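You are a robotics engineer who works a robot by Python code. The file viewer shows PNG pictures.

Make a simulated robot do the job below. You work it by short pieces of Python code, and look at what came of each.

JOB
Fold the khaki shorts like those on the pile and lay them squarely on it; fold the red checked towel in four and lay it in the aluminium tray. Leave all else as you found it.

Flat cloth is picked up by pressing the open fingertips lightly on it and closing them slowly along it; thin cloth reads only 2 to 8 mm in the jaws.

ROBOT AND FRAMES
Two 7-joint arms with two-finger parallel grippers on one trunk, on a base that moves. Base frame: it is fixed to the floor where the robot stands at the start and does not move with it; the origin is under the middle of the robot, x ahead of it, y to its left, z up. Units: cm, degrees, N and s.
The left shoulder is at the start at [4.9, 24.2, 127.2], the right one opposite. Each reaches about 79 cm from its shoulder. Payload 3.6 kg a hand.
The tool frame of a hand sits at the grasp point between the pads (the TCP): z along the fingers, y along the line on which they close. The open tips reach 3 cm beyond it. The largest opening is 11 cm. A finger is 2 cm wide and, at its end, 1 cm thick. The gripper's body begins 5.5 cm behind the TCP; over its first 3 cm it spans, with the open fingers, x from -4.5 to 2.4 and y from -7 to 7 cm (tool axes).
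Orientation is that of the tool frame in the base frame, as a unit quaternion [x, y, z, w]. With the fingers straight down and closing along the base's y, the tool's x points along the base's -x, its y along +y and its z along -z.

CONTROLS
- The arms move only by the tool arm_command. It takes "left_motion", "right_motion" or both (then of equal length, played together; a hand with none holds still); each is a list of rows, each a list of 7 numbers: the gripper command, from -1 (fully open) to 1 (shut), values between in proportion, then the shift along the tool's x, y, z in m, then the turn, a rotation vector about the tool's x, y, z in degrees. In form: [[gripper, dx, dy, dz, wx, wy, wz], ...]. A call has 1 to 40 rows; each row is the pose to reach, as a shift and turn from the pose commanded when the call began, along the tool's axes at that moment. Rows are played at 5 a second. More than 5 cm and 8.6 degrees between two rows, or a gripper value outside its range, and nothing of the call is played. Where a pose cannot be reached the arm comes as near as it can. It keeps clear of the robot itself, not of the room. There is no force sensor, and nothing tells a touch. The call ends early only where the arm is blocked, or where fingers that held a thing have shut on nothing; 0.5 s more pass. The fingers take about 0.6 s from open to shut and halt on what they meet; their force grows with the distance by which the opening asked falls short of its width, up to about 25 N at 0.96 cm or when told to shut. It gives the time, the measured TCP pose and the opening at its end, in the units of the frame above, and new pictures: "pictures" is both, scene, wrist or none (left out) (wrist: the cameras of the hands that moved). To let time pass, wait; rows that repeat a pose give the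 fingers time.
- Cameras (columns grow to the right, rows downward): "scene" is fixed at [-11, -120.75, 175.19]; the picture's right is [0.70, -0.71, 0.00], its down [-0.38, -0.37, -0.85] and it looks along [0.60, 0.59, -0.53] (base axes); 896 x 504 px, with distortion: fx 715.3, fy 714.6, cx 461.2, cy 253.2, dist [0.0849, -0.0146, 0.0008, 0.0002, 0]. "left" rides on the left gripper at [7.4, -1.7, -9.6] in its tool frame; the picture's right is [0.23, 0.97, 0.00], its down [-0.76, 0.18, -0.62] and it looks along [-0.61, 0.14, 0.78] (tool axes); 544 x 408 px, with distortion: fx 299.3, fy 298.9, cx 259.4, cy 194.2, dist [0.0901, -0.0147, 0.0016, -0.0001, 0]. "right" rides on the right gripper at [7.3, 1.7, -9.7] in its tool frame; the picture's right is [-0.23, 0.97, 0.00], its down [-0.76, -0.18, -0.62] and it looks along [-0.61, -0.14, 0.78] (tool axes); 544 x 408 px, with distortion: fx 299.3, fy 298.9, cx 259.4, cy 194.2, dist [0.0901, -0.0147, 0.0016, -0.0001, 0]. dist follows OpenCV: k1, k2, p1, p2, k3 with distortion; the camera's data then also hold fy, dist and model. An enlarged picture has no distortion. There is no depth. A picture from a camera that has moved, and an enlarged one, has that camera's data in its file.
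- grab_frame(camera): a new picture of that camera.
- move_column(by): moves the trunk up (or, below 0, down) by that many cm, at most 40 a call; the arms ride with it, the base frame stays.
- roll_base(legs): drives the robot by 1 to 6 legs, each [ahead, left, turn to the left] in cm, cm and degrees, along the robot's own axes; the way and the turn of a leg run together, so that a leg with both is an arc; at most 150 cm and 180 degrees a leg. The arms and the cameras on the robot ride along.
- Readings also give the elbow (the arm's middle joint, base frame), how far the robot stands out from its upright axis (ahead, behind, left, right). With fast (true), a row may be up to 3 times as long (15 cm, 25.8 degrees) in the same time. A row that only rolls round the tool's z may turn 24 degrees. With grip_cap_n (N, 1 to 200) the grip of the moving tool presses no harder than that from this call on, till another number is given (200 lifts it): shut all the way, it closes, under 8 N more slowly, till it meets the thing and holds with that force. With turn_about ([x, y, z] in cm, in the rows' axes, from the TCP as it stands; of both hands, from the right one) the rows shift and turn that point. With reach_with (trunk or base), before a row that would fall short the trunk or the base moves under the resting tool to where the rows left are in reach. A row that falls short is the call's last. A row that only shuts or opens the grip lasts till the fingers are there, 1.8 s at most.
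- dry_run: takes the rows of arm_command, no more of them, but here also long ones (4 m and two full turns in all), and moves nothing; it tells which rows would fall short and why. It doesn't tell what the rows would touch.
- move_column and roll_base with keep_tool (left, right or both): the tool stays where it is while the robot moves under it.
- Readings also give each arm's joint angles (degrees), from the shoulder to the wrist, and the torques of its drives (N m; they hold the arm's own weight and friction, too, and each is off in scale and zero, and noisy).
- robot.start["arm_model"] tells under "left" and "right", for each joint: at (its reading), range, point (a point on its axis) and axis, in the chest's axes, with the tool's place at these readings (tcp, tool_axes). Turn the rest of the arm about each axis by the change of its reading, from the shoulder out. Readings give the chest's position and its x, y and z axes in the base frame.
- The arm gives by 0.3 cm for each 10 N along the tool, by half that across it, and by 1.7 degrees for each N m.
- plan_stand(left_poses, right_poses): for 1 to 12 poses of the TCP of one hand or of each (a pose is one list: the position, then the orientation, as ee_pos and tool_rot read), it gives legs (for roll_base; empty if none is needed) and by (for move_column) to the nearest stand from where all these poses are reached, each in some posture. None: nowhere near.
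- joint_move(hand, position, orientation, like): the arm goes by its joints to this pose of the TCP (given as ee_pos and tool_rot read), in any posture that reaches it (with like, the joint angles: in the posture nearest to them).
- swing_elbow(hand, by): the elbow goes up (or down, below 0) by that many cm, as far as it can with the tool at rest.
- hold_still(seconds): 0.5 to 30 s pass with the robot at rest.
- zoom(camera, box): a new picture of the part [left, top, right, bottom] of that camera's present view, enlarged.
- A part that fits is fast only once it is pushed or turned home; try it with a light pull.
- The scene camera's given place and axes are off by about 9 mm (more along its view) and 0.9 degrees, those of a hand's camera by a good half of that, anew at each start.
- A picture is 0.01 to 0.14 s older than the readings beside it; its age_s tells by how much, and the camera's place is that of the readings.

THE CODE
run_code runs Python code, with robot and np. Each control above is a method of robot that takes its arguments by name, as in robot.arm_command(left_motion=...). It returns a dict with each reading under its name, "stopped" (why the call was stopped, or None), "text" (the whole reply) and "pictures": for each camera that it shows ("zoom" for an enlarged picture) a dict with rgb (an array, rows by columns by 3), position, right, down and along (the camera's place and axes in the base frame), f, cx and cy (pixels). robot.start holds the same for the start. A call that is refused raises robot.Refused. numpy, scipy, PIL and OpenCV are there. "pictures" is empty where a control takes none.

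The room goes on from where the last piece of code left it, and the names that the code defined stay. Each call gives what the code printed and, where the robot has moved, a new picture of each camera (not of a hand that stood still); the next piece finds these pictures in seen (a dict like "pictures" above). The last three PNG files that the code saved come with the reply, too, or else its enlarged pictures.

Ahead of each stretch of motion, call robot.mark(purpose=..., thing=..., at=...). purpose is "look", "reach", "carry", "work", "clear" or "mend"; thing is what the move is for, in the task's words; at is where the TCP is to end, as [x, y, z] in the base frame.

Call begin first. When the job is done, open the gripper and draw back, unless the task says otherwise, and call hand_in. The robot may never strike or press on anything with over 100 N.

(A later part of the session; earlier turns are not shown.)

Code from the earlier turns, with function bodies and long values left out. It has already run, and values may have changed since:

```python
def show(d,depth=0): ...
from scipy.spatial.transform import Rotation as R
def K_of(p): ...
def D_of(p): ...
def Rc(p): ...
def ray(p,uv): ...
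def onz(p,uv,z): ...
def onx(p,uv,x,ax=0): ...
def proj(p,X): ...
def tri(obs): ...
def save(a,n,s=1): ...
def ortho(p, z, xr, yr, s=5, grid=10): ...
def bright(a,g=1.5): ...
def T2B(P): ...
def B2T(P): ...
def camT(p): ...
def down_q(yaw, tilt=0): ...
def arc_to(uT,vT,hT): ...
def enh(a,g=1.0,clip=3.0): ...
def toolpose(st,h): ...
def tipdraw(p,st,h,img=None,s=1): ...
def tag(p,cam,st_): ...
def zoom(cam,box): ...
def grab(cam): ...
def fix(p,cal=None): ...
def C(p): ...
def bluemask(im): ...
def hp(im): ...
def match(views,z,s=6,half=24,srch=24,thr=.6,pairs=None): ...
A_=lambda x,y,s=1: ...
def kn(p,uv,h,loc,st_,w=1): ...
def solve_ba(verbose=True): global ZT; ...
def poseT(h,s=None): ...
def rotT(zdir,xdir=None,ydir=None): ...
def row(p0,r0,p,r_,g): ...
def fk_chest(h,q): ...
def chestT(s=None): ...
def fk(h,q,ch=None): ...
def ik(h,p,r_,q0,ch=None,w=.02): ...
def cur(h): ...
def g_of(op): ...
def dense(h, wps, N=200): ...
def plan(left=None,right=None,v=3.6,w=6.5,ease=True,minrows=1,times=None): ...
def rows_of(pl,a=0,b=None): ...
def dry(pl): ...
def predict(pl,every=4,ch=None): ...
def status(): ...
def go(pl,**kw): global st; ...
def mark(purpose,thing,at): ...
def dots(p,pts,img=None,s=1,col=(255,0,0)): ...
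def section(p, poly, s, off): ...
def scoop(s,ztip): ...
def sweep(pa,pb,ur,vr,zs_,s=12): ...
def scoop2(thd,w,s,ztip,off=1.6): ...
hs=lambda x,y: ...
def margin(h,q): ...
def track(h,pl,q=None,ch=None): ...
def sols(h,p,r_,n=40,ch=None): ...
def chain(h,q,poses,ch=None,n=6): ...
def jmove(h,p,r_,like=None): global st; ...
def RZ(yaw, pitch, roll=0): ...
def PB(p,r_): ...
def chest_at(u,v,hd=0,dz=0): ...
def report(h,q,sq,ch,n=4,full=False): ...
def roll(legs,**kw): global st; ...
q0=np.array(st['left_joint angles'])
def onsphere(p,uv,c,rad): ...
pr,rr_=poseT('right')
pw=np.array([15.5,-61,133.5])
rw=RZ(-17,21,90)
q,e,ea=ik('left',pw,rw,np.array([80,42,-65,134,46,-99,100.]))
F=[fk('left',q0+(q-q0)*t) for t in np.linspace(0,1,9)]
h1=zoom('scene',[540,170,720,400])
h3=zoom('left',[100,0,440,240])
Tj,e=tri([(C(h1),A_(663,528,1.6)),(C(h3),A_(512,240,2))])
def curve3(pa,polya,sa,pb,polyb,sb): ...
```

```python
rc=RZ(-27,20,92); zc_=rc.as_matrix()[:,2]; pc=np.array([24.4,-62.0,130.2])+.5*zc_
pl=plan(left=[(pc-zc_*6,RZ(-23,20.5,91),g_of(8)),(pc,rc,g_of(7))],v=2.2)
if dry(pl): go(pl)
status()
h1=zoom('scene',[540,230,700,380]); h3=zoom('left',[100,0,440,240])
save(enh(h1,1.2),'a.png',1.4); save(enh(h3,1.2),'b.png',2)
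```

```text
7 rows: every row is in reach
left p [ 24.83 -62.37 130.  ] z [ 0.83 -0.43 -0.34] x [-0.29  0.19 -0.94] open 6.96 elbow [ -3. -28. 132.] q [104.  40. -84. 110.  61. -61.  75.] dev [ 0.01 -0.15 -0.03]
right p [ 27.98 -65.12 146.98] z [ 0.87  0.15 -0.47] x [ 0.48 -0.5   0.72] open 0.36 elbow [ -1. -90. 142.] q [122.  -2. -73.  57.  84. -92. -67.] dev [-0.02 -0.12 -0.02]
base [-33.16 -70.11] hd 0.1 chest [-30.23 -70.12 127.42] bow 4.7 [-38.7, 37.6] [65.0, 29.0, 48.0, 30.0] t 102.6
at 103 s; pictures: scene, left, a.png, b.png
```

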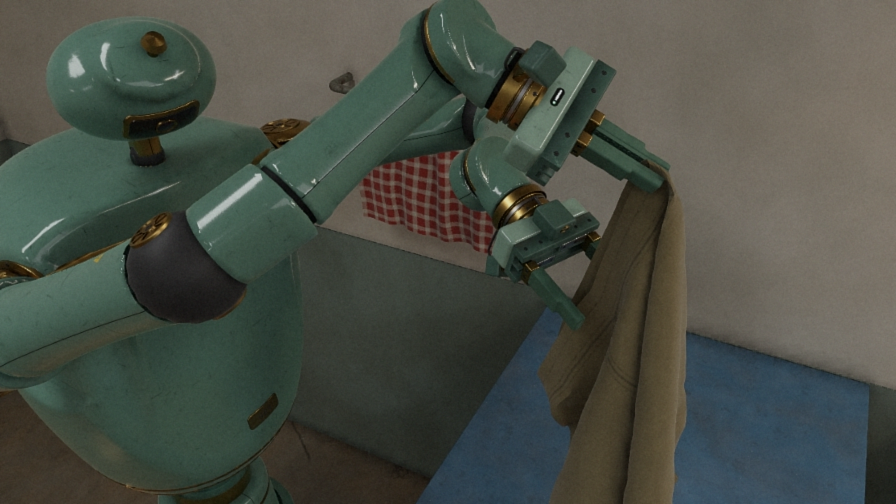

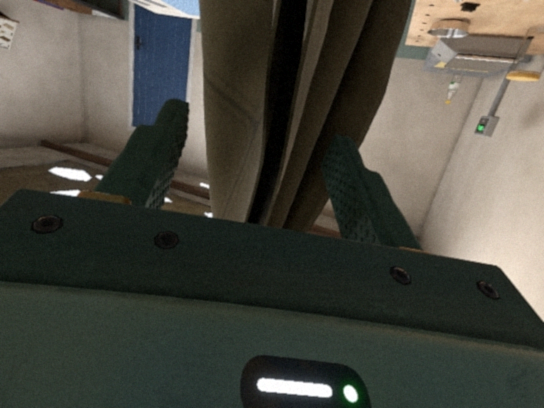

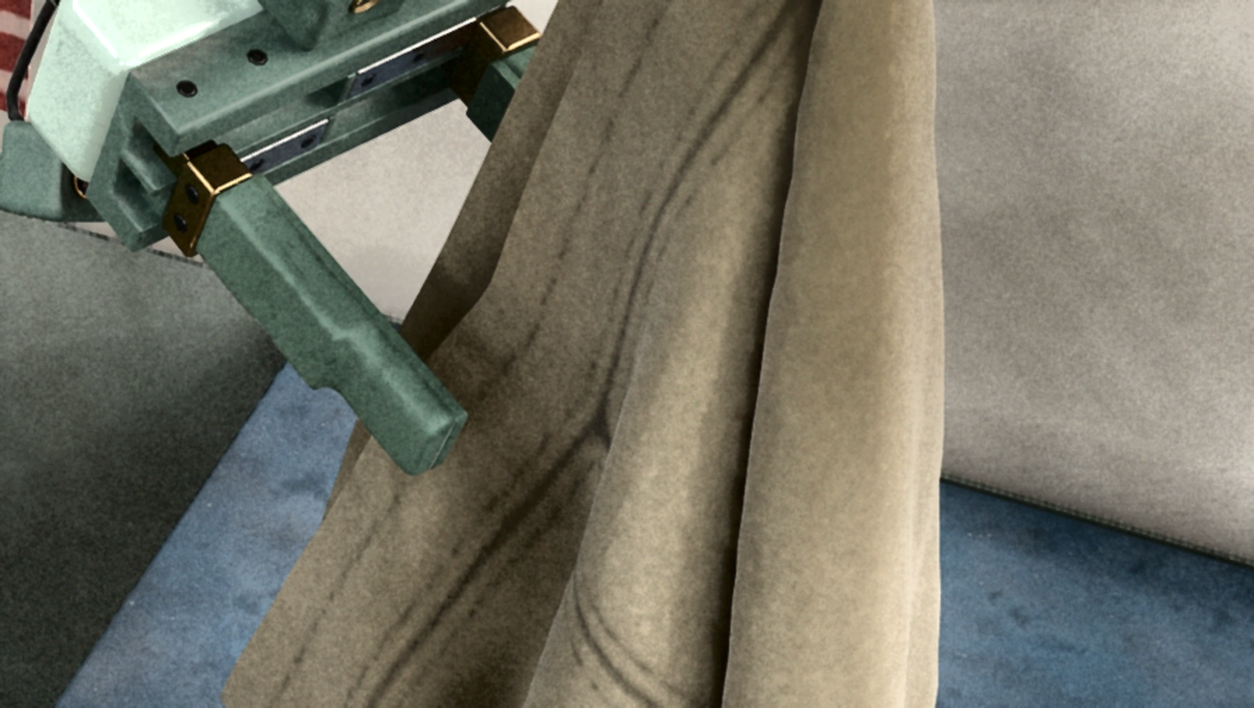

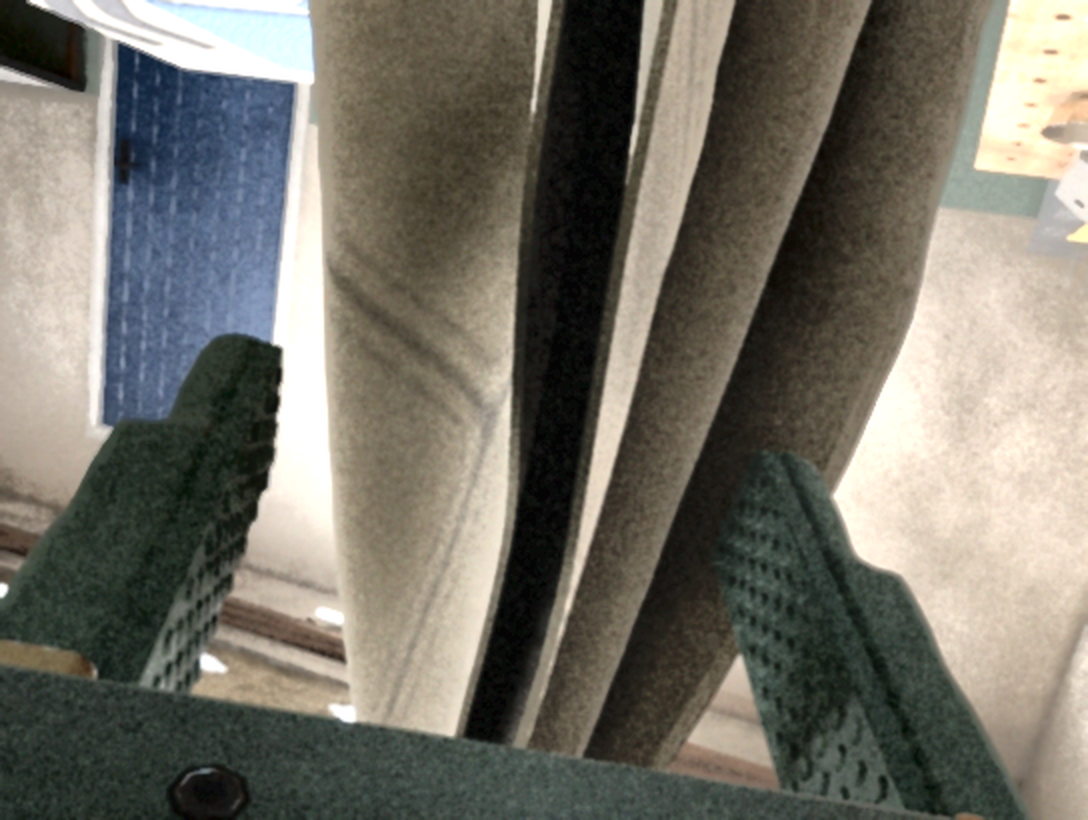

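```python
Tj,e=tri([(C(h1),A_(600,432,1.4)),(C(h3),A_(490,408,2))]); p_,r_=poseT('left'); tl=r_.inv().apply(Tj-p_); print(Tj,e,tl)
p_,r_=cur('left')
dx=np.clip(tl[0],-1.5,1.5)
go(plan(left=[(p_+r_.apply([dx,0,0]),r_,g_of(4)),(p_+r_.apply([dx,0,0.1]),r_,1)],times=[2,1],ease=False)); status()
h1=zoom('scene',[540,230,700,380]); h3=zoom('left',[100,0,440,240])
save(enh(h1,1.2),'a.png',1.2); save(enh(h3,1.2),'b.png',1.5)
```

```text
[ 28.22 -64.66 128.5 ] [0.03726037579238986, 0.03726037579240552] [-0.01 -0.48  4.33]
left p [ 24.94 -62.4  129.99] z [ 0.83 -0.43 -0.35] x [-0.29  0.19 -0.94] open 0.31 elbow [ -3. -28. 132.] q [104.  40. -84. 110.  61. -61.  75.] dev [ 0.03 -0.14 -0.02]
right p [ 27.99 -65.11 146.97] z [ 0.87  0.15 -0.47] x [ 0.48 -0.5   0.72] open 0.36 elbow [ -1. -90. 142.] q [122.  -2. -73.  57.  84. -92. -67.] dev [-0.01 -0.11 -0.03]
base [-33.16 -70.11] hd 0.1 chest [-30.23 -70.12 127.42] bow 4.7 [-38.7, 37.6] [65.0, 29.0, 48.0, 30.0] t 108.5
at 109 s; pictures: scene, left, a.png, b.png
```

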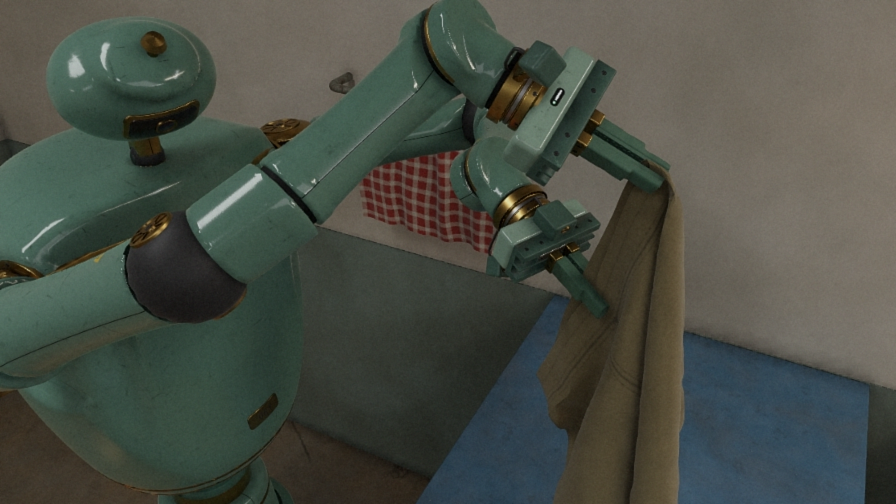

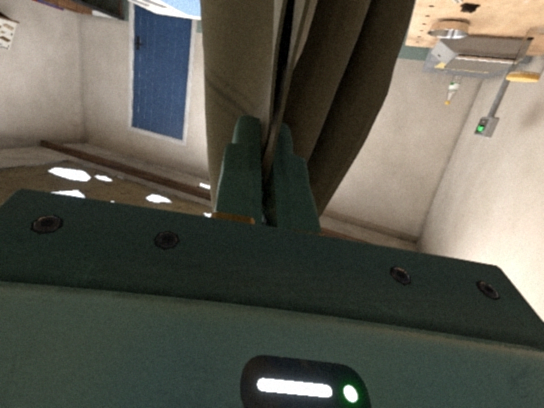

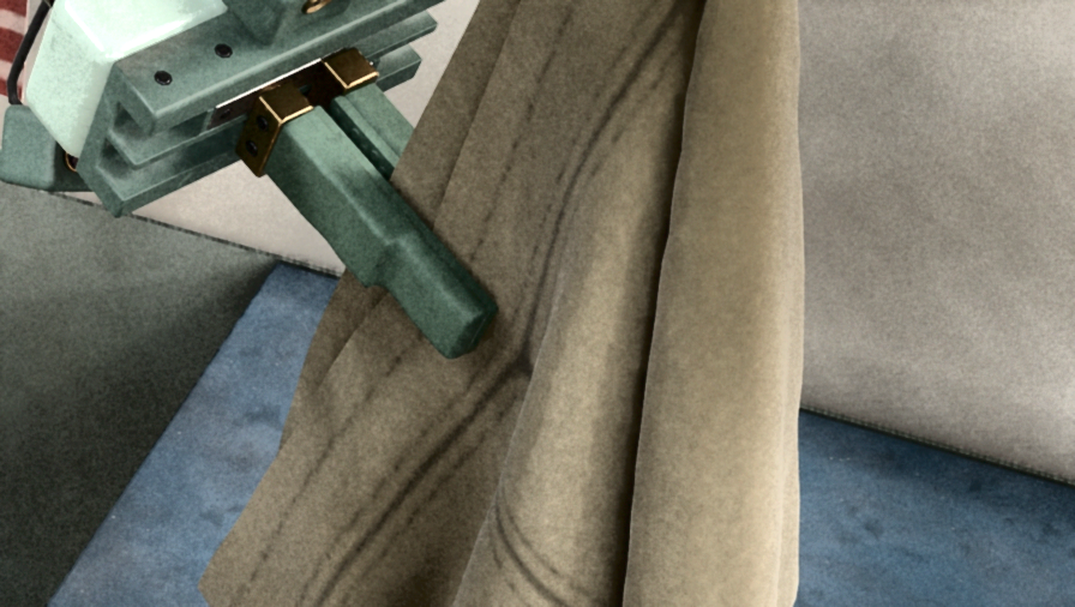

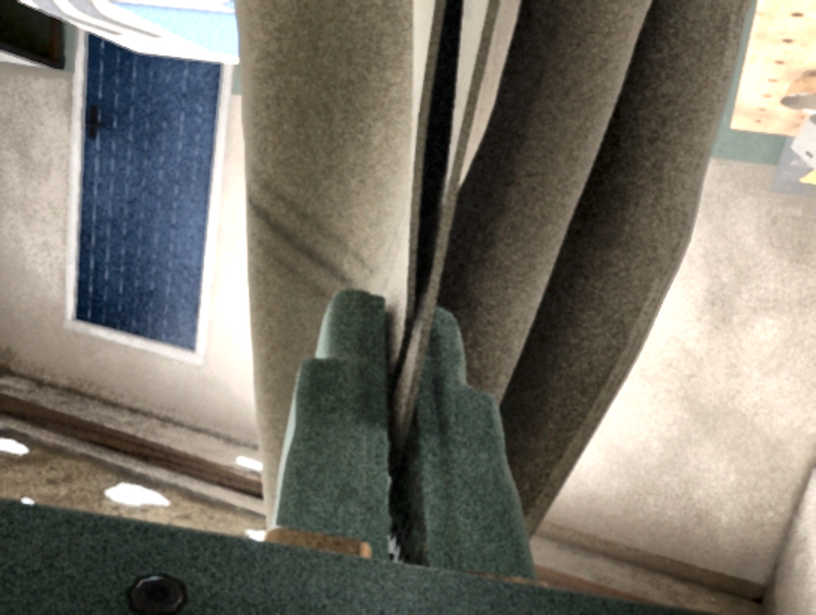

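```python
L=[([25.5,-61.5,132.5],RZ(-20,24,112)),([26,-60.5,135.5],RZ(-10,28,138)),([26.5,-60,138],RZ(0,30,162)),([27,-60,139],RZ(8,30,180))]
Rr=[([26.5,-71.5,144.5],RZ(10,30,-28)),([25,-75.5,137],RZ(12,32,5)),([23,-71.5,128.5],RZ(14,28,45)),([20.5,-64.5,125.5],RZ(15,25,82))]
pl=plan(left=L,right=Rr,v=2.4)
print(np.linalg.norm(pl['left'][0]-pl['right'][0],axis=1))
mark('work','khaki shorts, fold leg on leg',[20.5,-64.5,125.5])
dry(pl);predict(pl,6)
```

```text
[17.31 16.93 16.46 16.05 15.7  15.36 15.07 14.97 15.03 15.11 15.04 14.95 14.92 14.99 15.14 15.29 15.38 15.46 15.54 15.61 15.65 15.66 15.64]
23 rows: every row is in reach
left 0 [105.  40. -85. 110.  62. -62.  74.] elbow [ -3. -28. 132.] err 0.0 0.0
left 6 [116.  35. -90. 104.  75. -73.  54.] elbow [ -3. -30. 137.] err 0.0 0.0
left 12 [123.  29. -93.  97.  85. -84.  34.] elbow [ -3. -33. 141.] err 0.0 0.0
left 18 [127.  24. -96.  90.  91. -92.  21.] elbow [ -3. -36. 143.] err 0.0 0.0
left 22 [128.  21. -97.  88.  92. -96.  15.] elbow [ -3. -37. 144.] err 0.0 0.0
right 0 [122.  -1. -73.  58.  85. -93. -65.] elbow [ -1. -91. 142.] err 0.0 0.0
right 6 [116.  17. -73.  83.  89. -98. -21.] elbow [  -0. -101.  139.] err 0.0 0.0
right 12 [105.  25. -75. 101.  79. -95.  26.] elbow [   1. -105.  133.] err 0.0 0.0
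right 18 [  95.   17.  -75.  106.   65. -100.   74.] elbow [   2. -101.  128.] err 0.0 0.0
right 22 [  90.   10.  -74.  105.   60. -106.   96.] elbow [  3. -97. 126.] err 0.0 0.0
at 110 s; pictures: scene
```

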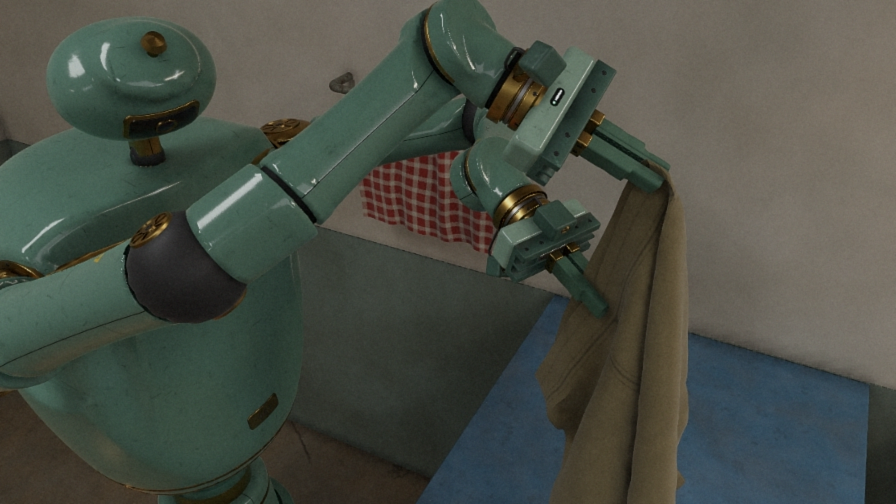

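```python
go(pl); status()
h1=zoom('scene',[480,200,720,504]); save(enh(h1,1.2),'a.png',1.6)
```

```text
left p [ 27.   -60.16 138.95] z [ 0.86  0.12 -0.5 ] x [-0.14  0.99  0.  ] open 0.34 elbow [ -3. -37. 144.] q [128.  21. -97.  88.  92. -96.  15.] dev [-0.   -0.16 -0.05]
right p [ 20.45 -64.61 125.52] z [ 0.88  0.24 -0.42] x [-0.36 -0.24 -0.9 ] open 0.38 elbow [  3. -97. 127.] q [  92.   11.  -76.  105.   60. -104.   98.] dev [-0.05 -0.11  0.02]
base [-33.16 -70.11] hd 0.1 chest [-30.23 -70.12 127.41] bow 4.7 [-38.7, 37.6] [64.0, 29.0, 39.0, 33.0] t 118.0
at 119 s; pictures: scene, right, left, a.png
```

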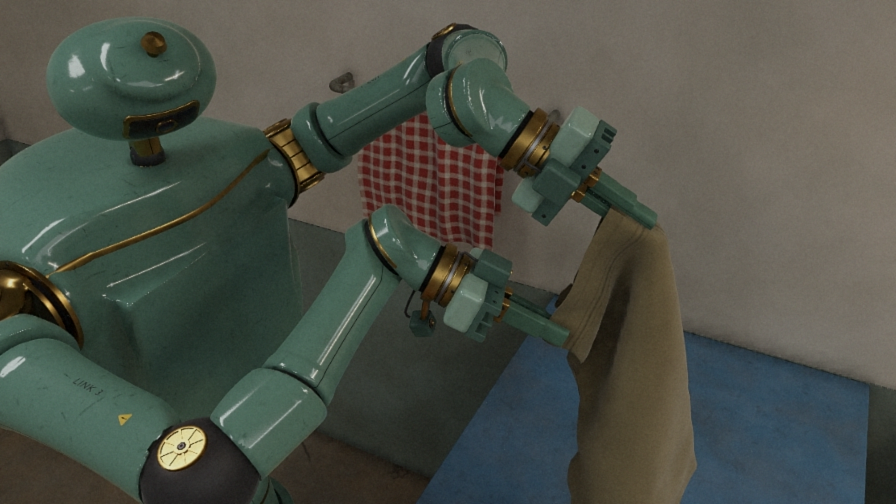

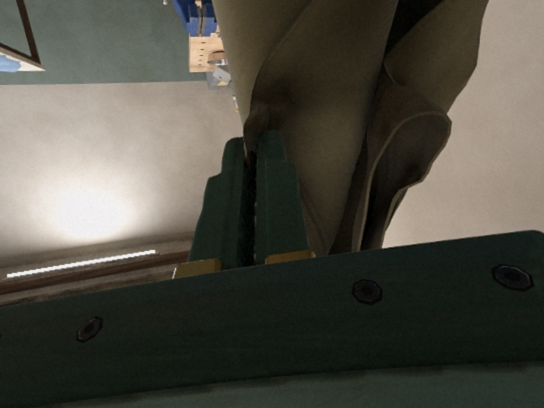

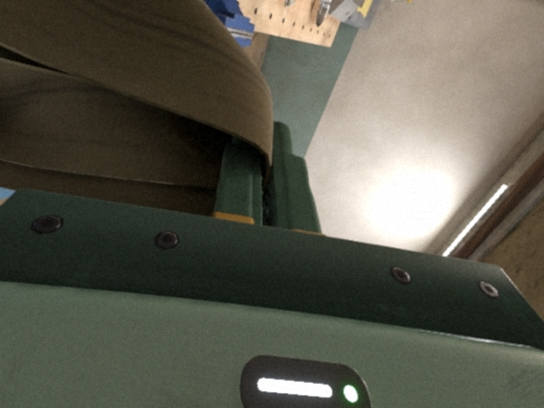

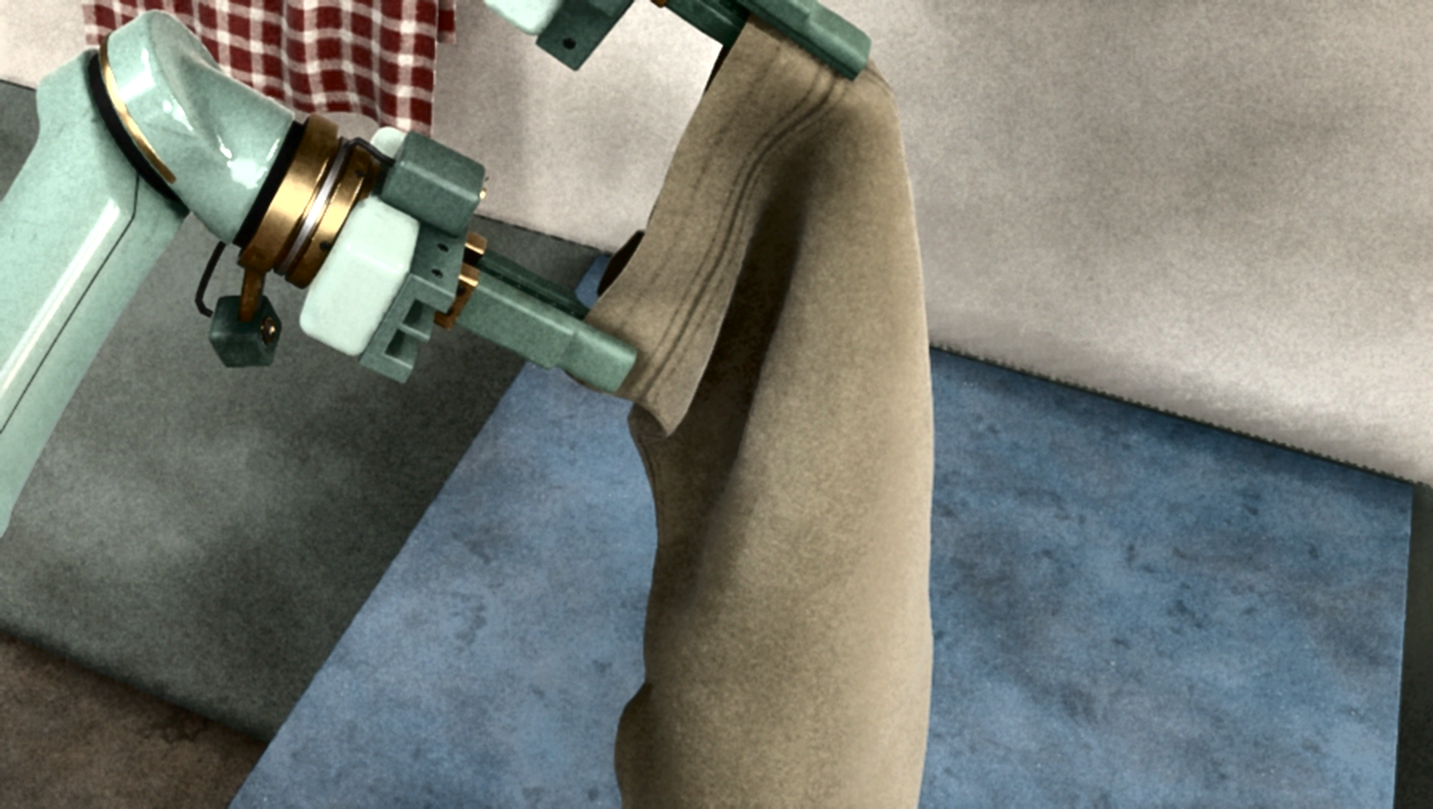

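```python
h4=zoom('right',[220,0,500,260]); h1=zoom('scene',[520,260,620,370]); h3=zoom('left',[0,0,300,230])
save(enh(h4,1.2),'a.png',2); save(enh(h1,1.2),'b.png'); save(enh(h3,1.2),'c.png',1.6)
```

```text
at 123 s; pictures: a.png, b.png, c.png
```

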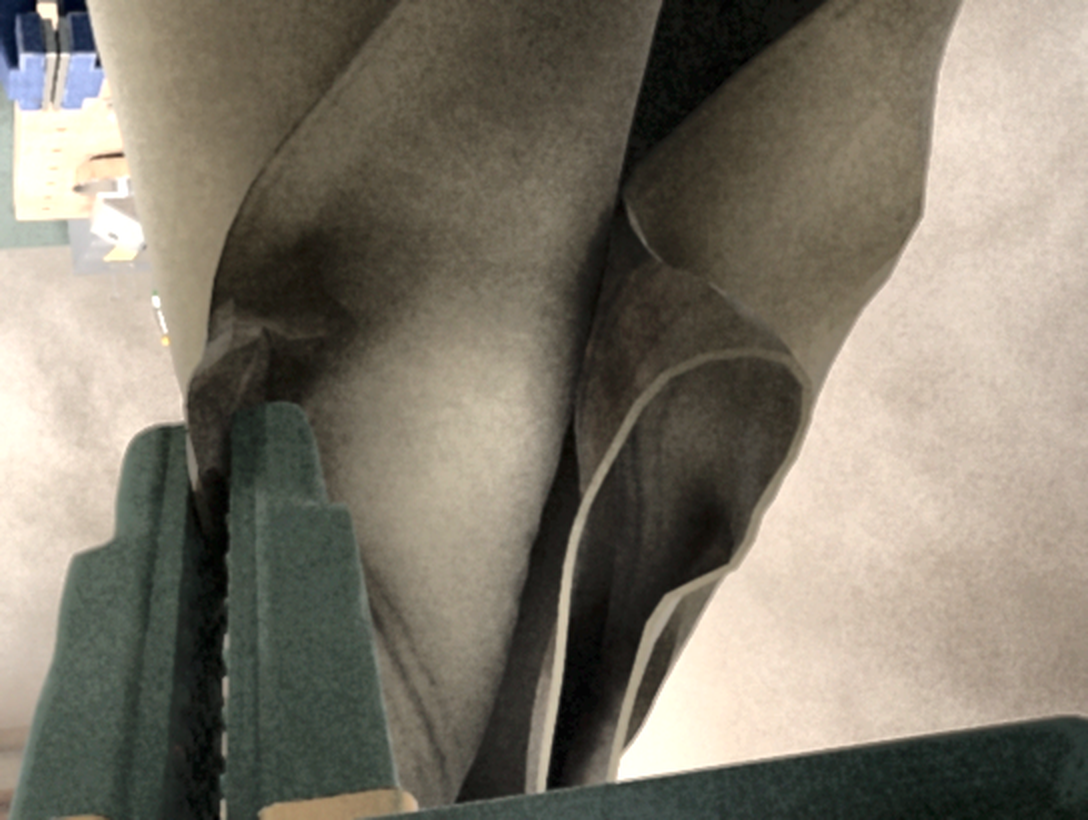

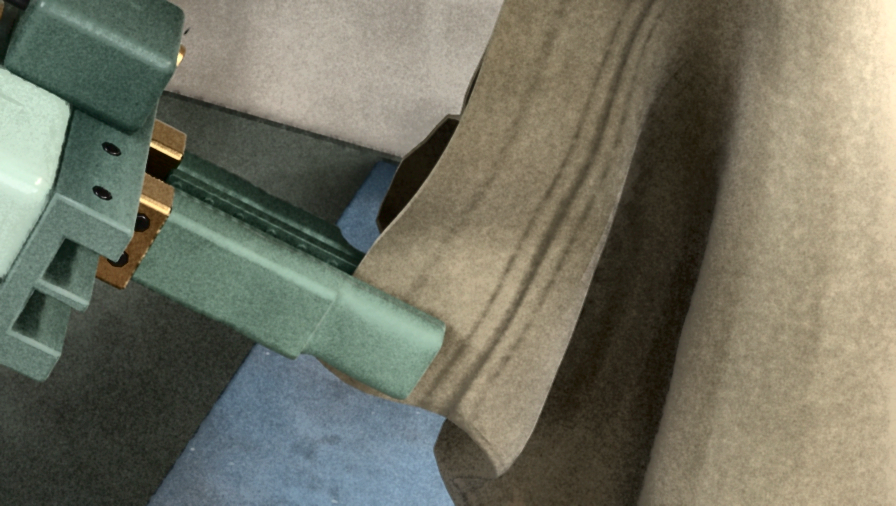

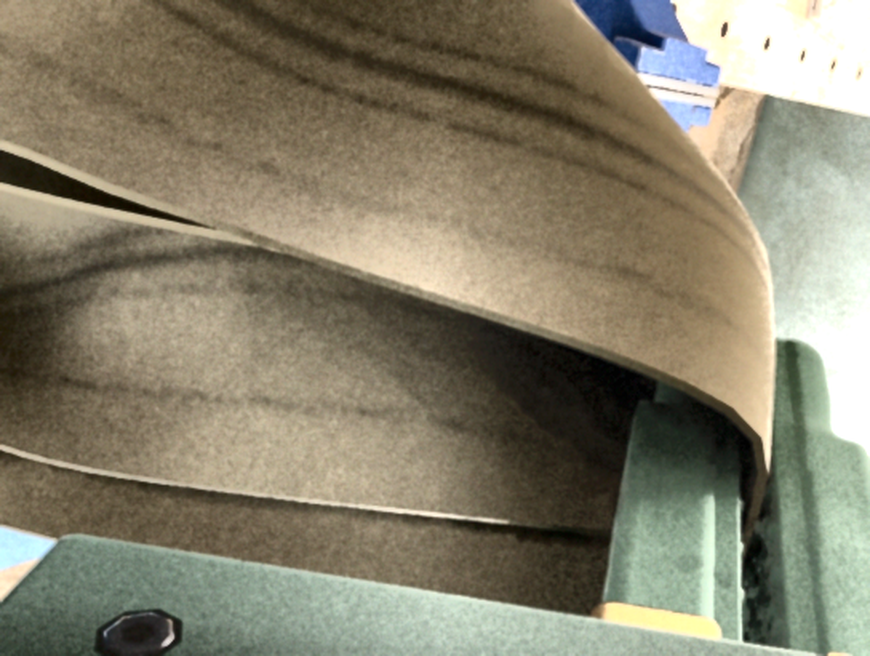

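```python
loop=[(540,790),(560,640),(580,515),(640,405),(700,358),(780,355),(810,385),(795,455),(735,567),(665,597),(635,680),(615,780)]
Ed=curve3(h1,[(378,222),(395,175),(448,117),(461,118)],1,h4,loop[6:],2)
p_,r_=poseT('right'); print(r_.inv().apply(Ed-p_))
for k in (0,4,6):
    print([r_.inv().apply(onx(C(h4),[A_(*loop[k],2)],u)[0]-p_).round(1) for u in(20,22,24)])
```

```text
[ 19.44 -57.91 123.12] 0.5
[ 19.73 -57.24 123.68] 0.0
[ 21.15 -57.73 126.31] 0.0
[ 21.18 -56.68 125.6 ] 0.0
[[ 0.94  6.92  1.7 ]
 [ 0.17  7.39  1.89]
 [-2.6   6.17  1.92]
 [-2.22  7.24  2.49]]
[array([-3.4,  3.4, -0.7]), array([-5.3,  3.7,  0.9]), array([-7.3,  4. ,  2.5])]
[array([0.9, 6.1, 2.1]), array([-0.2,  6.9,  4.2]), array([-1.3,  7.7,  6.3])]
[array([0.1, 7.6, 2.2]), array([-1.1,  8.7,  4.4]), array([-2.4,  9.7,  6.5])]
at 123 s; pictures: none, as the robot has not moved
```

```python
p_,r_=cur('right')
mark('reach','khaki shorts, both waist corners',p_+r_.apply([0,3.5,1.5]))
pl=plan(right=[(p_+r_.apply([0,.2,-.3]),r_,g_of(4)),(p_+r_.apply([0,1.5,-3.5]),r_,g_of(8)),(p_+r_.apply([0,3.3,-4]),r_,-1)],v=2,times=[2,2,2],ease=False)
if dry(pl): go(pl)
status()
h4=zoom('right',[110,0,420,260]); h1=zoom('scene',[520,260,640,400])
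save(enh(h4,1.2),'a.png',2); save(enh(h1,1.2),'b.png',1.3)
```

```text
6 rows: every row is in reach
left p [ 26.99 -60.14 138.97] z [ 0.86  0.12 -0.5 ] x [-0.14  0.99  0.  ] open 0.34 elbow [ -3. -37. 144.] q [128.  21. -97.  88.  92. -96.  15.] dev [-0.01 -0.14 -0.03]
right p [ 15.97 -62.38 126.77] z [ 0.88  0.23 -0.42] x [-0.37 -0.24 -0.9 ] open 10.99 elbow [  3. -95. 127.] q [  94.    6.  -75.  109.   67. -117.  108.] dev [ 0.01 -0.04 -0.  ]
base [-33.16 -70.11] hd 0.1 chest [-30.24 -70.1  127.41] bow 4.7 [-38.7, 37.6] [64.0, 29.0, 39.0, 31.0] t 125.1
at 126 s; pictures: scene, right, a.png, b.png
```

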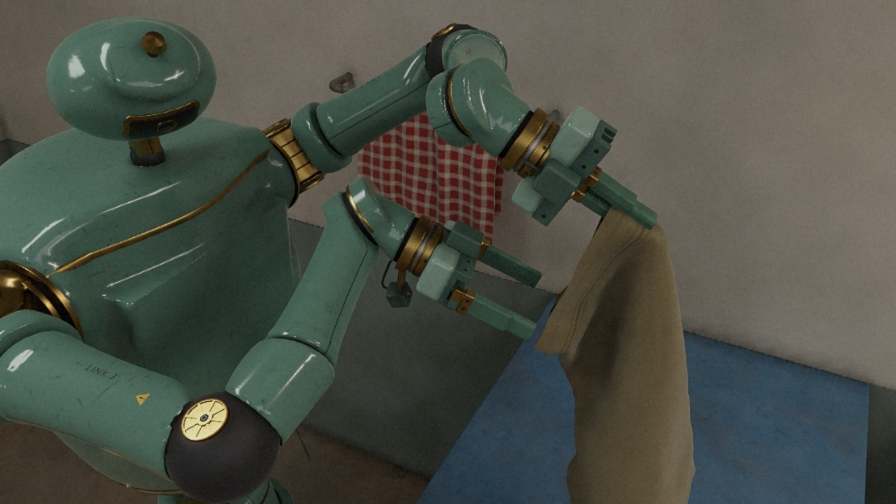

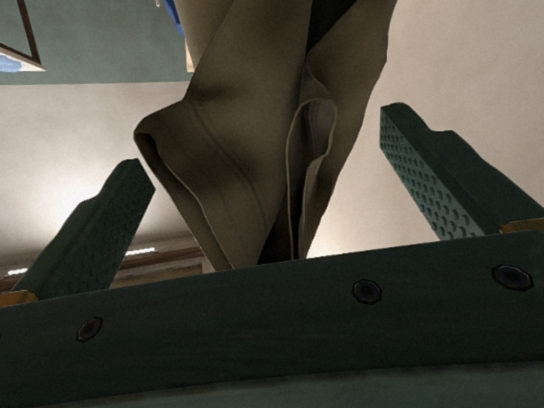

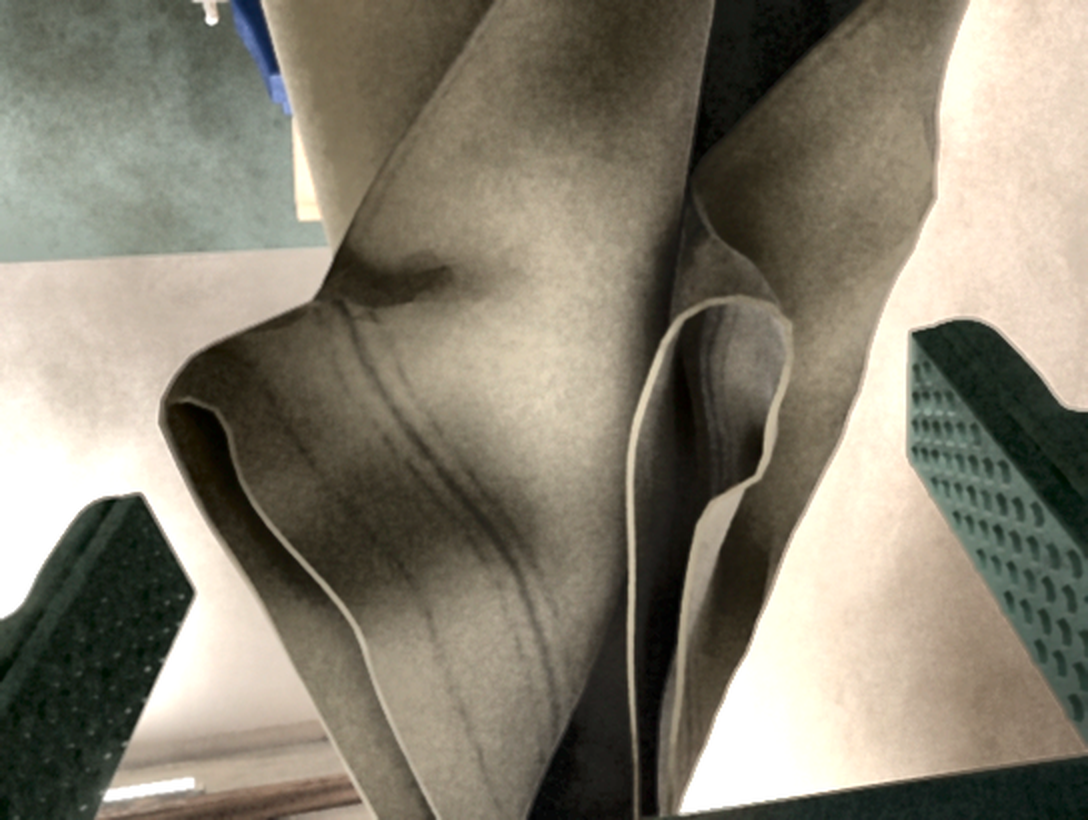

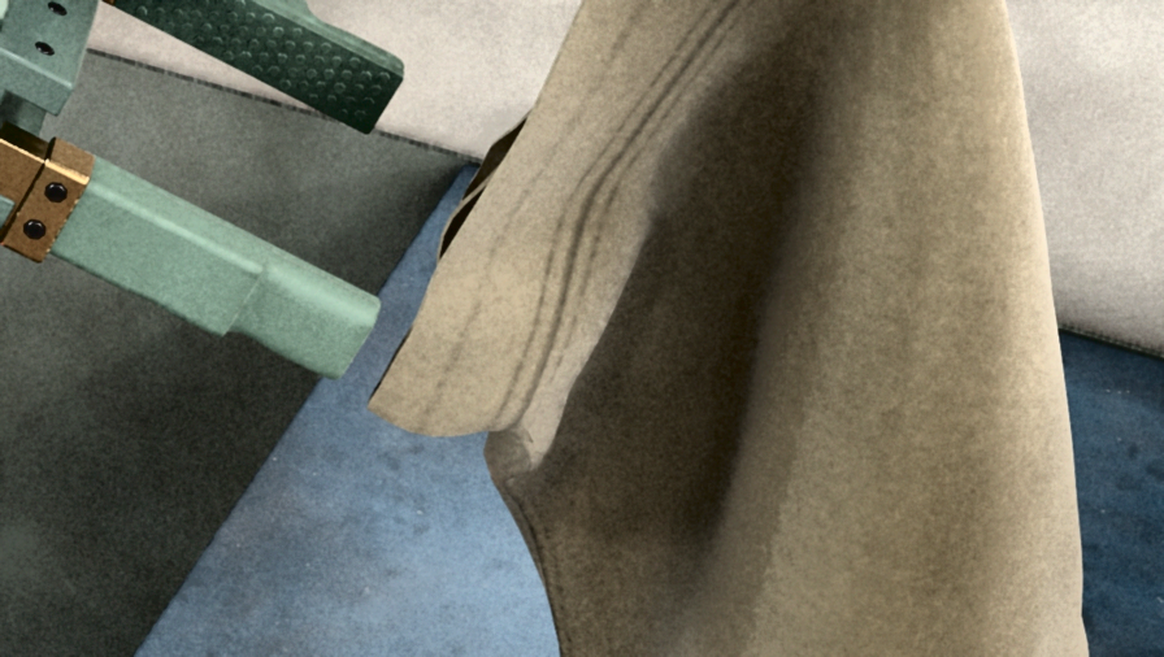

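```python
p_,r_=poseT('right'); pl_,rl_=poseT('left')
for n,a_,b_ in[('B',(165,410),(369,403)),('Bseam',(333,302),(503,428)),('A',(790,325),(441,252))]:
    X,e=tri([(C(h4),A_(*a_,2)),(C(h1),A_(*b_,1.3))]); print(n,X,np.round(e,2),r_.inv().apply(X-p_),np.linalg.norm(X-pl_))
X=np.array([19.6,-57.4,123.4]);print(r_.inv().apply(X-p_),(proj(C(h4),X)+.5)*2)
Ed=curve3(h1,[(395,360),(430,285),(480,195),(530,112)],1.3,h4,[(165,410),(205,510),(270,620),(330,730),(372,819)],2); print(r_.inv().apply(Ed-p_))
```

```text
B [ 20.57 -66.82 124.05] [0.11 0.11] [ 1.83 -5.28  4.13] 17.560615532577977
Bseam [ 23.02 -64.14 122.32] [0.24 0.24] [ 1.84 -3.31  7.64] 17.57291492895806
A [ 18.96 -57.95 122.83] [0.99 0.99] [1.39 3.73 5.31] 18.163082971619673
[0.51 3.98 5.76] [[763.73 316.05]]
[ 21.01 -66.57 125.19] 0.0
[ 21.52 -65.97 127.14] 0.01
[ 22.28 -65.24 129.46] 0.01
[ 23.08 -64.66 131.61] 0.0
[[ 0.58 -5.33  4.1 ]
 [-1.5  -5.16  3.86]
 [-4.04 -5.    3.73]
 [-6.41 -4.97  3.67]]
at 126 s; pictures: none, as the robot has not moved
```

```python
p_,r_=cur('right'); r2=RZ(10,27,85)
W=lambda x,y,z:p_+r_.apply([x,y,z])
pl=plan(right=[(W(-.4,-1.3,.5),r_),(W(-.6,-1.2,2.1),r_),(W(-.6,.1,2.7),r_),(W(-.5,0,5.3),r2)],v=1.5,ease=False)
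if dry(pl): go(pl)
status()
h4=zoom('right',[110,0,420,260]); h1=zoom('scene',[520,260,640,400])
save(enh(h4,1.2),'a.png',2); save(enh(h1,1.2),'b.png',1.3)
```

```text
5 rows: every row is in reach
left p [ 27.02 -60.14 138.95] z [ 0.86  0.12 -0.5 ] x [-0.14  0.99  0.  ] open 0.34 elbow [ -3. -37. 144.] q [128.  21. -97.  88.  92. -96.  15.] dev [ 0.02 -0.14 -0.05]
right p [ 20.79 -60.99 124.96] z [ 0.88  0.15 -0.45] x [-0.43 -0.16 -0.89] open 10.99 elbow [  3. -92. 127.] q [  92.    1.  -76.   95.   63. -111.  106.] dev [-0.   -0.02 -0.02]
base [-33.16 -70.11] hd 0.1 chest [-30.22 -70.1  127.43] bow 4.7 [-38.7, 37.6] [64.0, 29.0, 39.0, 30.0] t 128.8
at 130 s; pictures: scene, right, a.png, b.png
```

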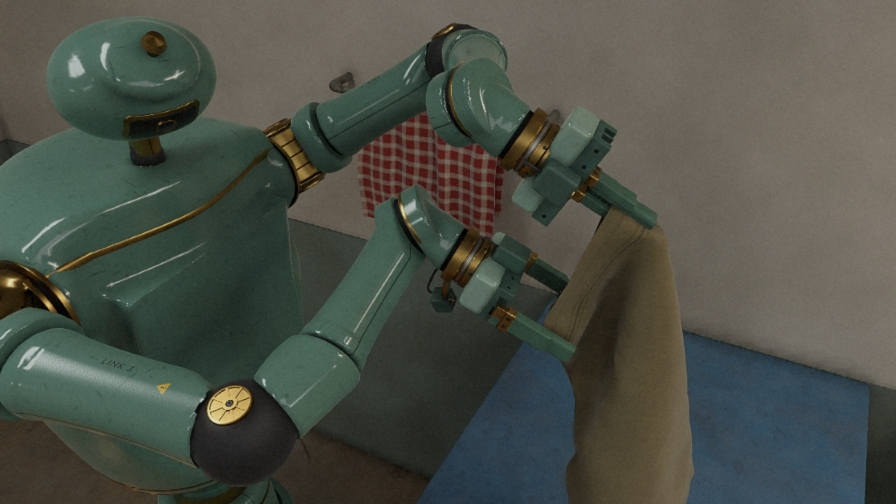

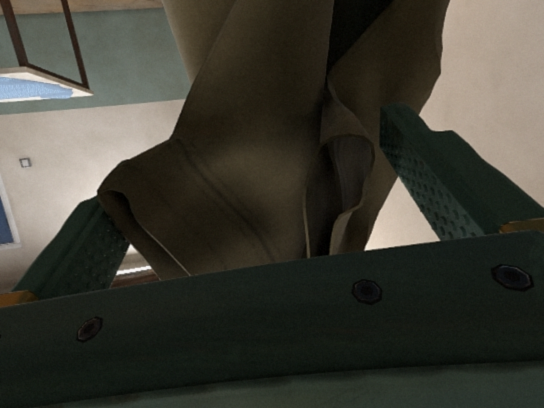

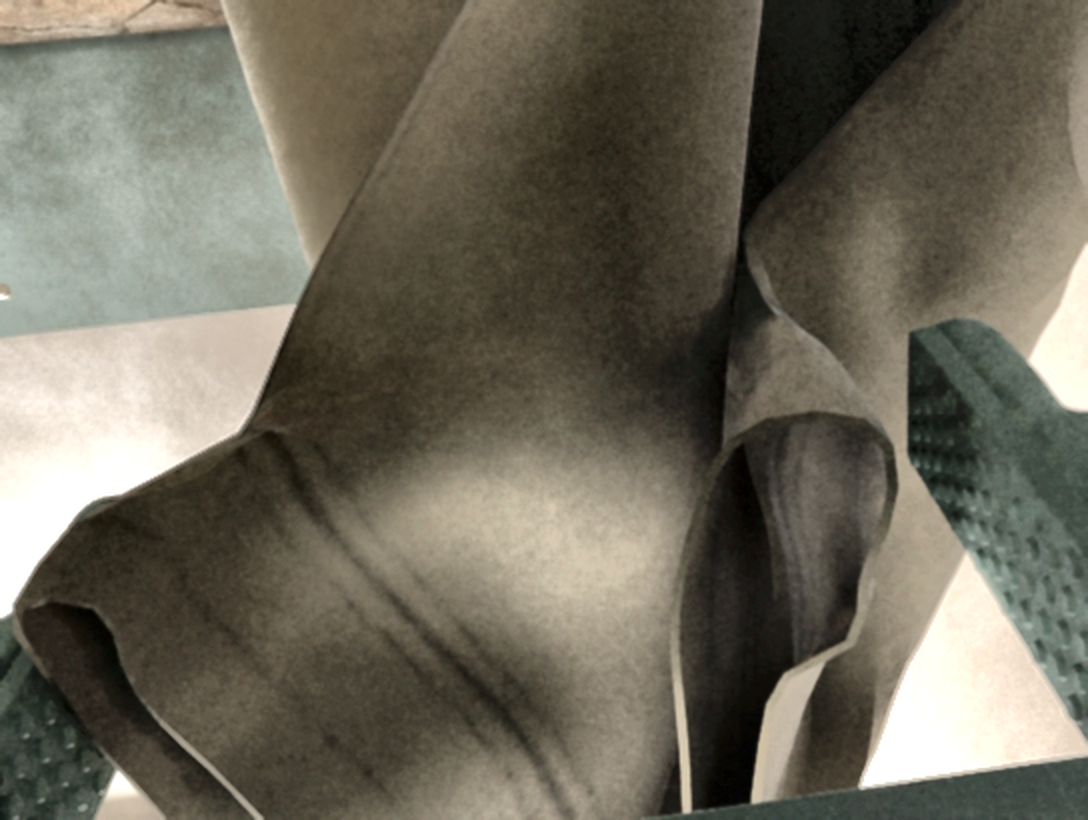

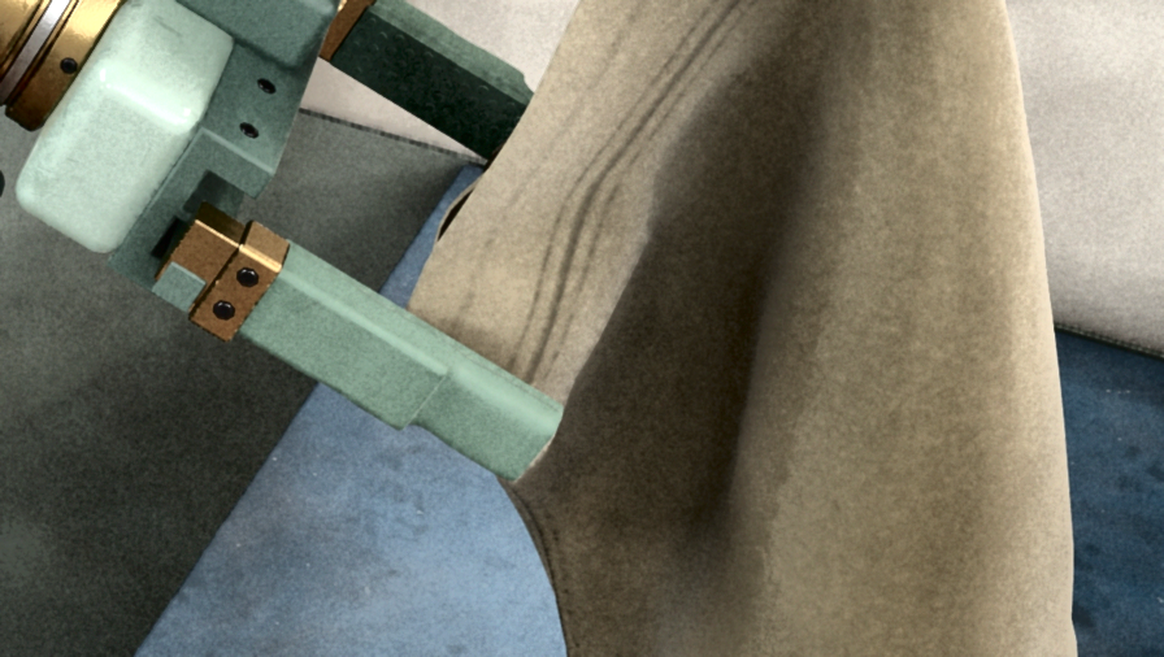

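```python
p_,r_=cur('right'); W=lambda x,y,z:p_+r_.apply([x,y,z])
go(plan(right=[(W(-.6,.3,-.1),r_,g_of(4)),(W(-.7,.4,-.1),r_,1)],times=[3,1],ease=False)); status()
h4=zoom('right',[140,0,400,260]); h1=zoom('scene',[520,260,640,400])
save(enh(h4,1.2),'a.png',2); save(enh(h1,1.2),'b.png',1.3)
```

```text
left p [ 27.   -60.15 138.96] z [ 0.86  0.12 -0.5 ] x [-0.14  0.99  0.  ] open 0.34 elbow [ -3. -37. 144.] q [128.  21. -97.  88.  92. -96.  15.] dev [ 0.   -0.15 -0.04]
right p [ 20.92 -60.58 125.66] z [ 0.88  0.15 -0.45] x [-0.43 -0.16 -0.89] open 1.18 elbow [  3. -92. 127.] q [  93.    0.  -76.   94.   63. -111.  105.] dev [ 0.   -0.11  0.04]
base [-33.16 -70.11] hd 0.1 chest [-30.23 -70.12 127.43] bow 4.7 [-38.7, 37.6] [64.0, 29.0, 39.0, 30.0] t 131.8
at 133 s; pictures: scene, right, a.png, b.png
```

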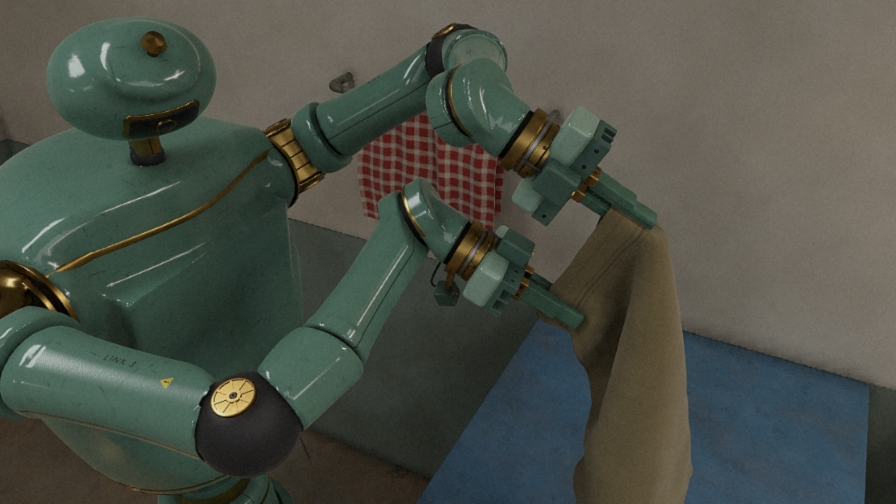

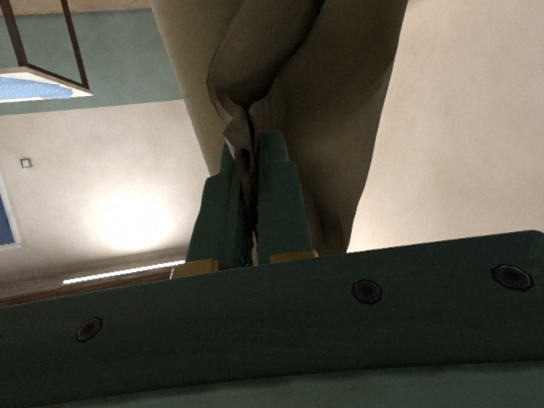

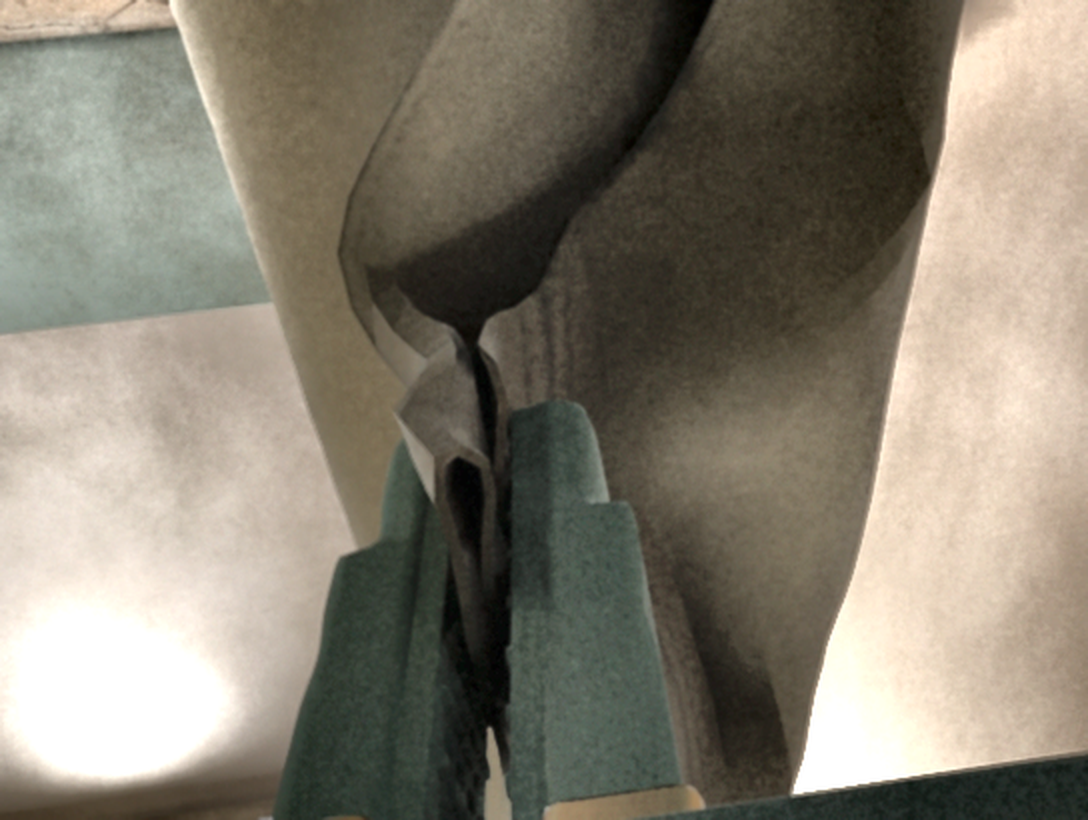

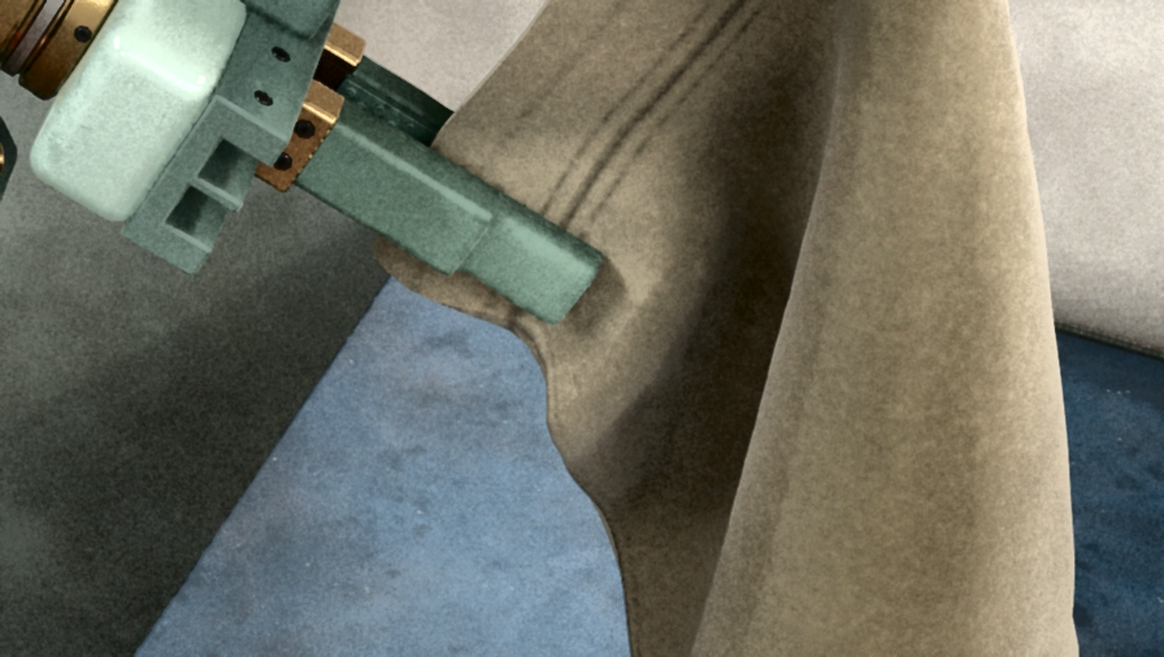

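```python
p_,r_=cur('right'); r3=r_*R.from_euler('x',20,degrees=True); print(r_.as_matrix()[:,2],r3.as_matrix()[:,2])
mark('mend','khaki shorts, level the waist corners',p_)
pl=plan(right=[(p_+r_.apply([0,0,0]),r_*R.from_euler('x',3,degrees=True),g_of(5.5)),(p_+r_.apply([0.1,0,-.2]),r3,g_of(7))],times=[2,3],ease=False)
if dry(pl): go(pl)
status()
h4=zoom('right',[120,0,420,260]); h1=zoom('scene',[520,260,640,400])
save(enh(h4,1.2),'a.png',2); save(enh(h1,1.2),'b.png',1.3)
```

```text
[ 0.88  0.15 -0.45] [ 0.9  -0.19 -0.4 ]
5 rows: every row is in reach
left p [ 27.   -60.12 138.97] z [ 0.86  0.12 -0.5 ] x [-0.14  0.99  0.  ] open 0.34 elbow [ -3. -37. 144.] q [128.  21. -97.  88.  92. -96.  15.] dev [ 0.   -0.12 -0.03]
right p [ 20.67 -60.6  125.64] z [ 0.9  -0.18 -0.4 ] x [-0.43 -0.16 -0.89] open 7.03 elbow [  2. -86. 128.] q [  95.  -11.  -79.   81.   71. -136.  122.] dev [-0.03 -0.07  0.02]
base [-33.16 -70.11] hd 0.1 chest [-30.23 -70.08 127.4 ] bow 4.7 [-38.7, 37.6] [64.0, 29.0, 39.0, 30.0] t 134.8
at 136 s; pictures: scene, right, a.png, b.png
```

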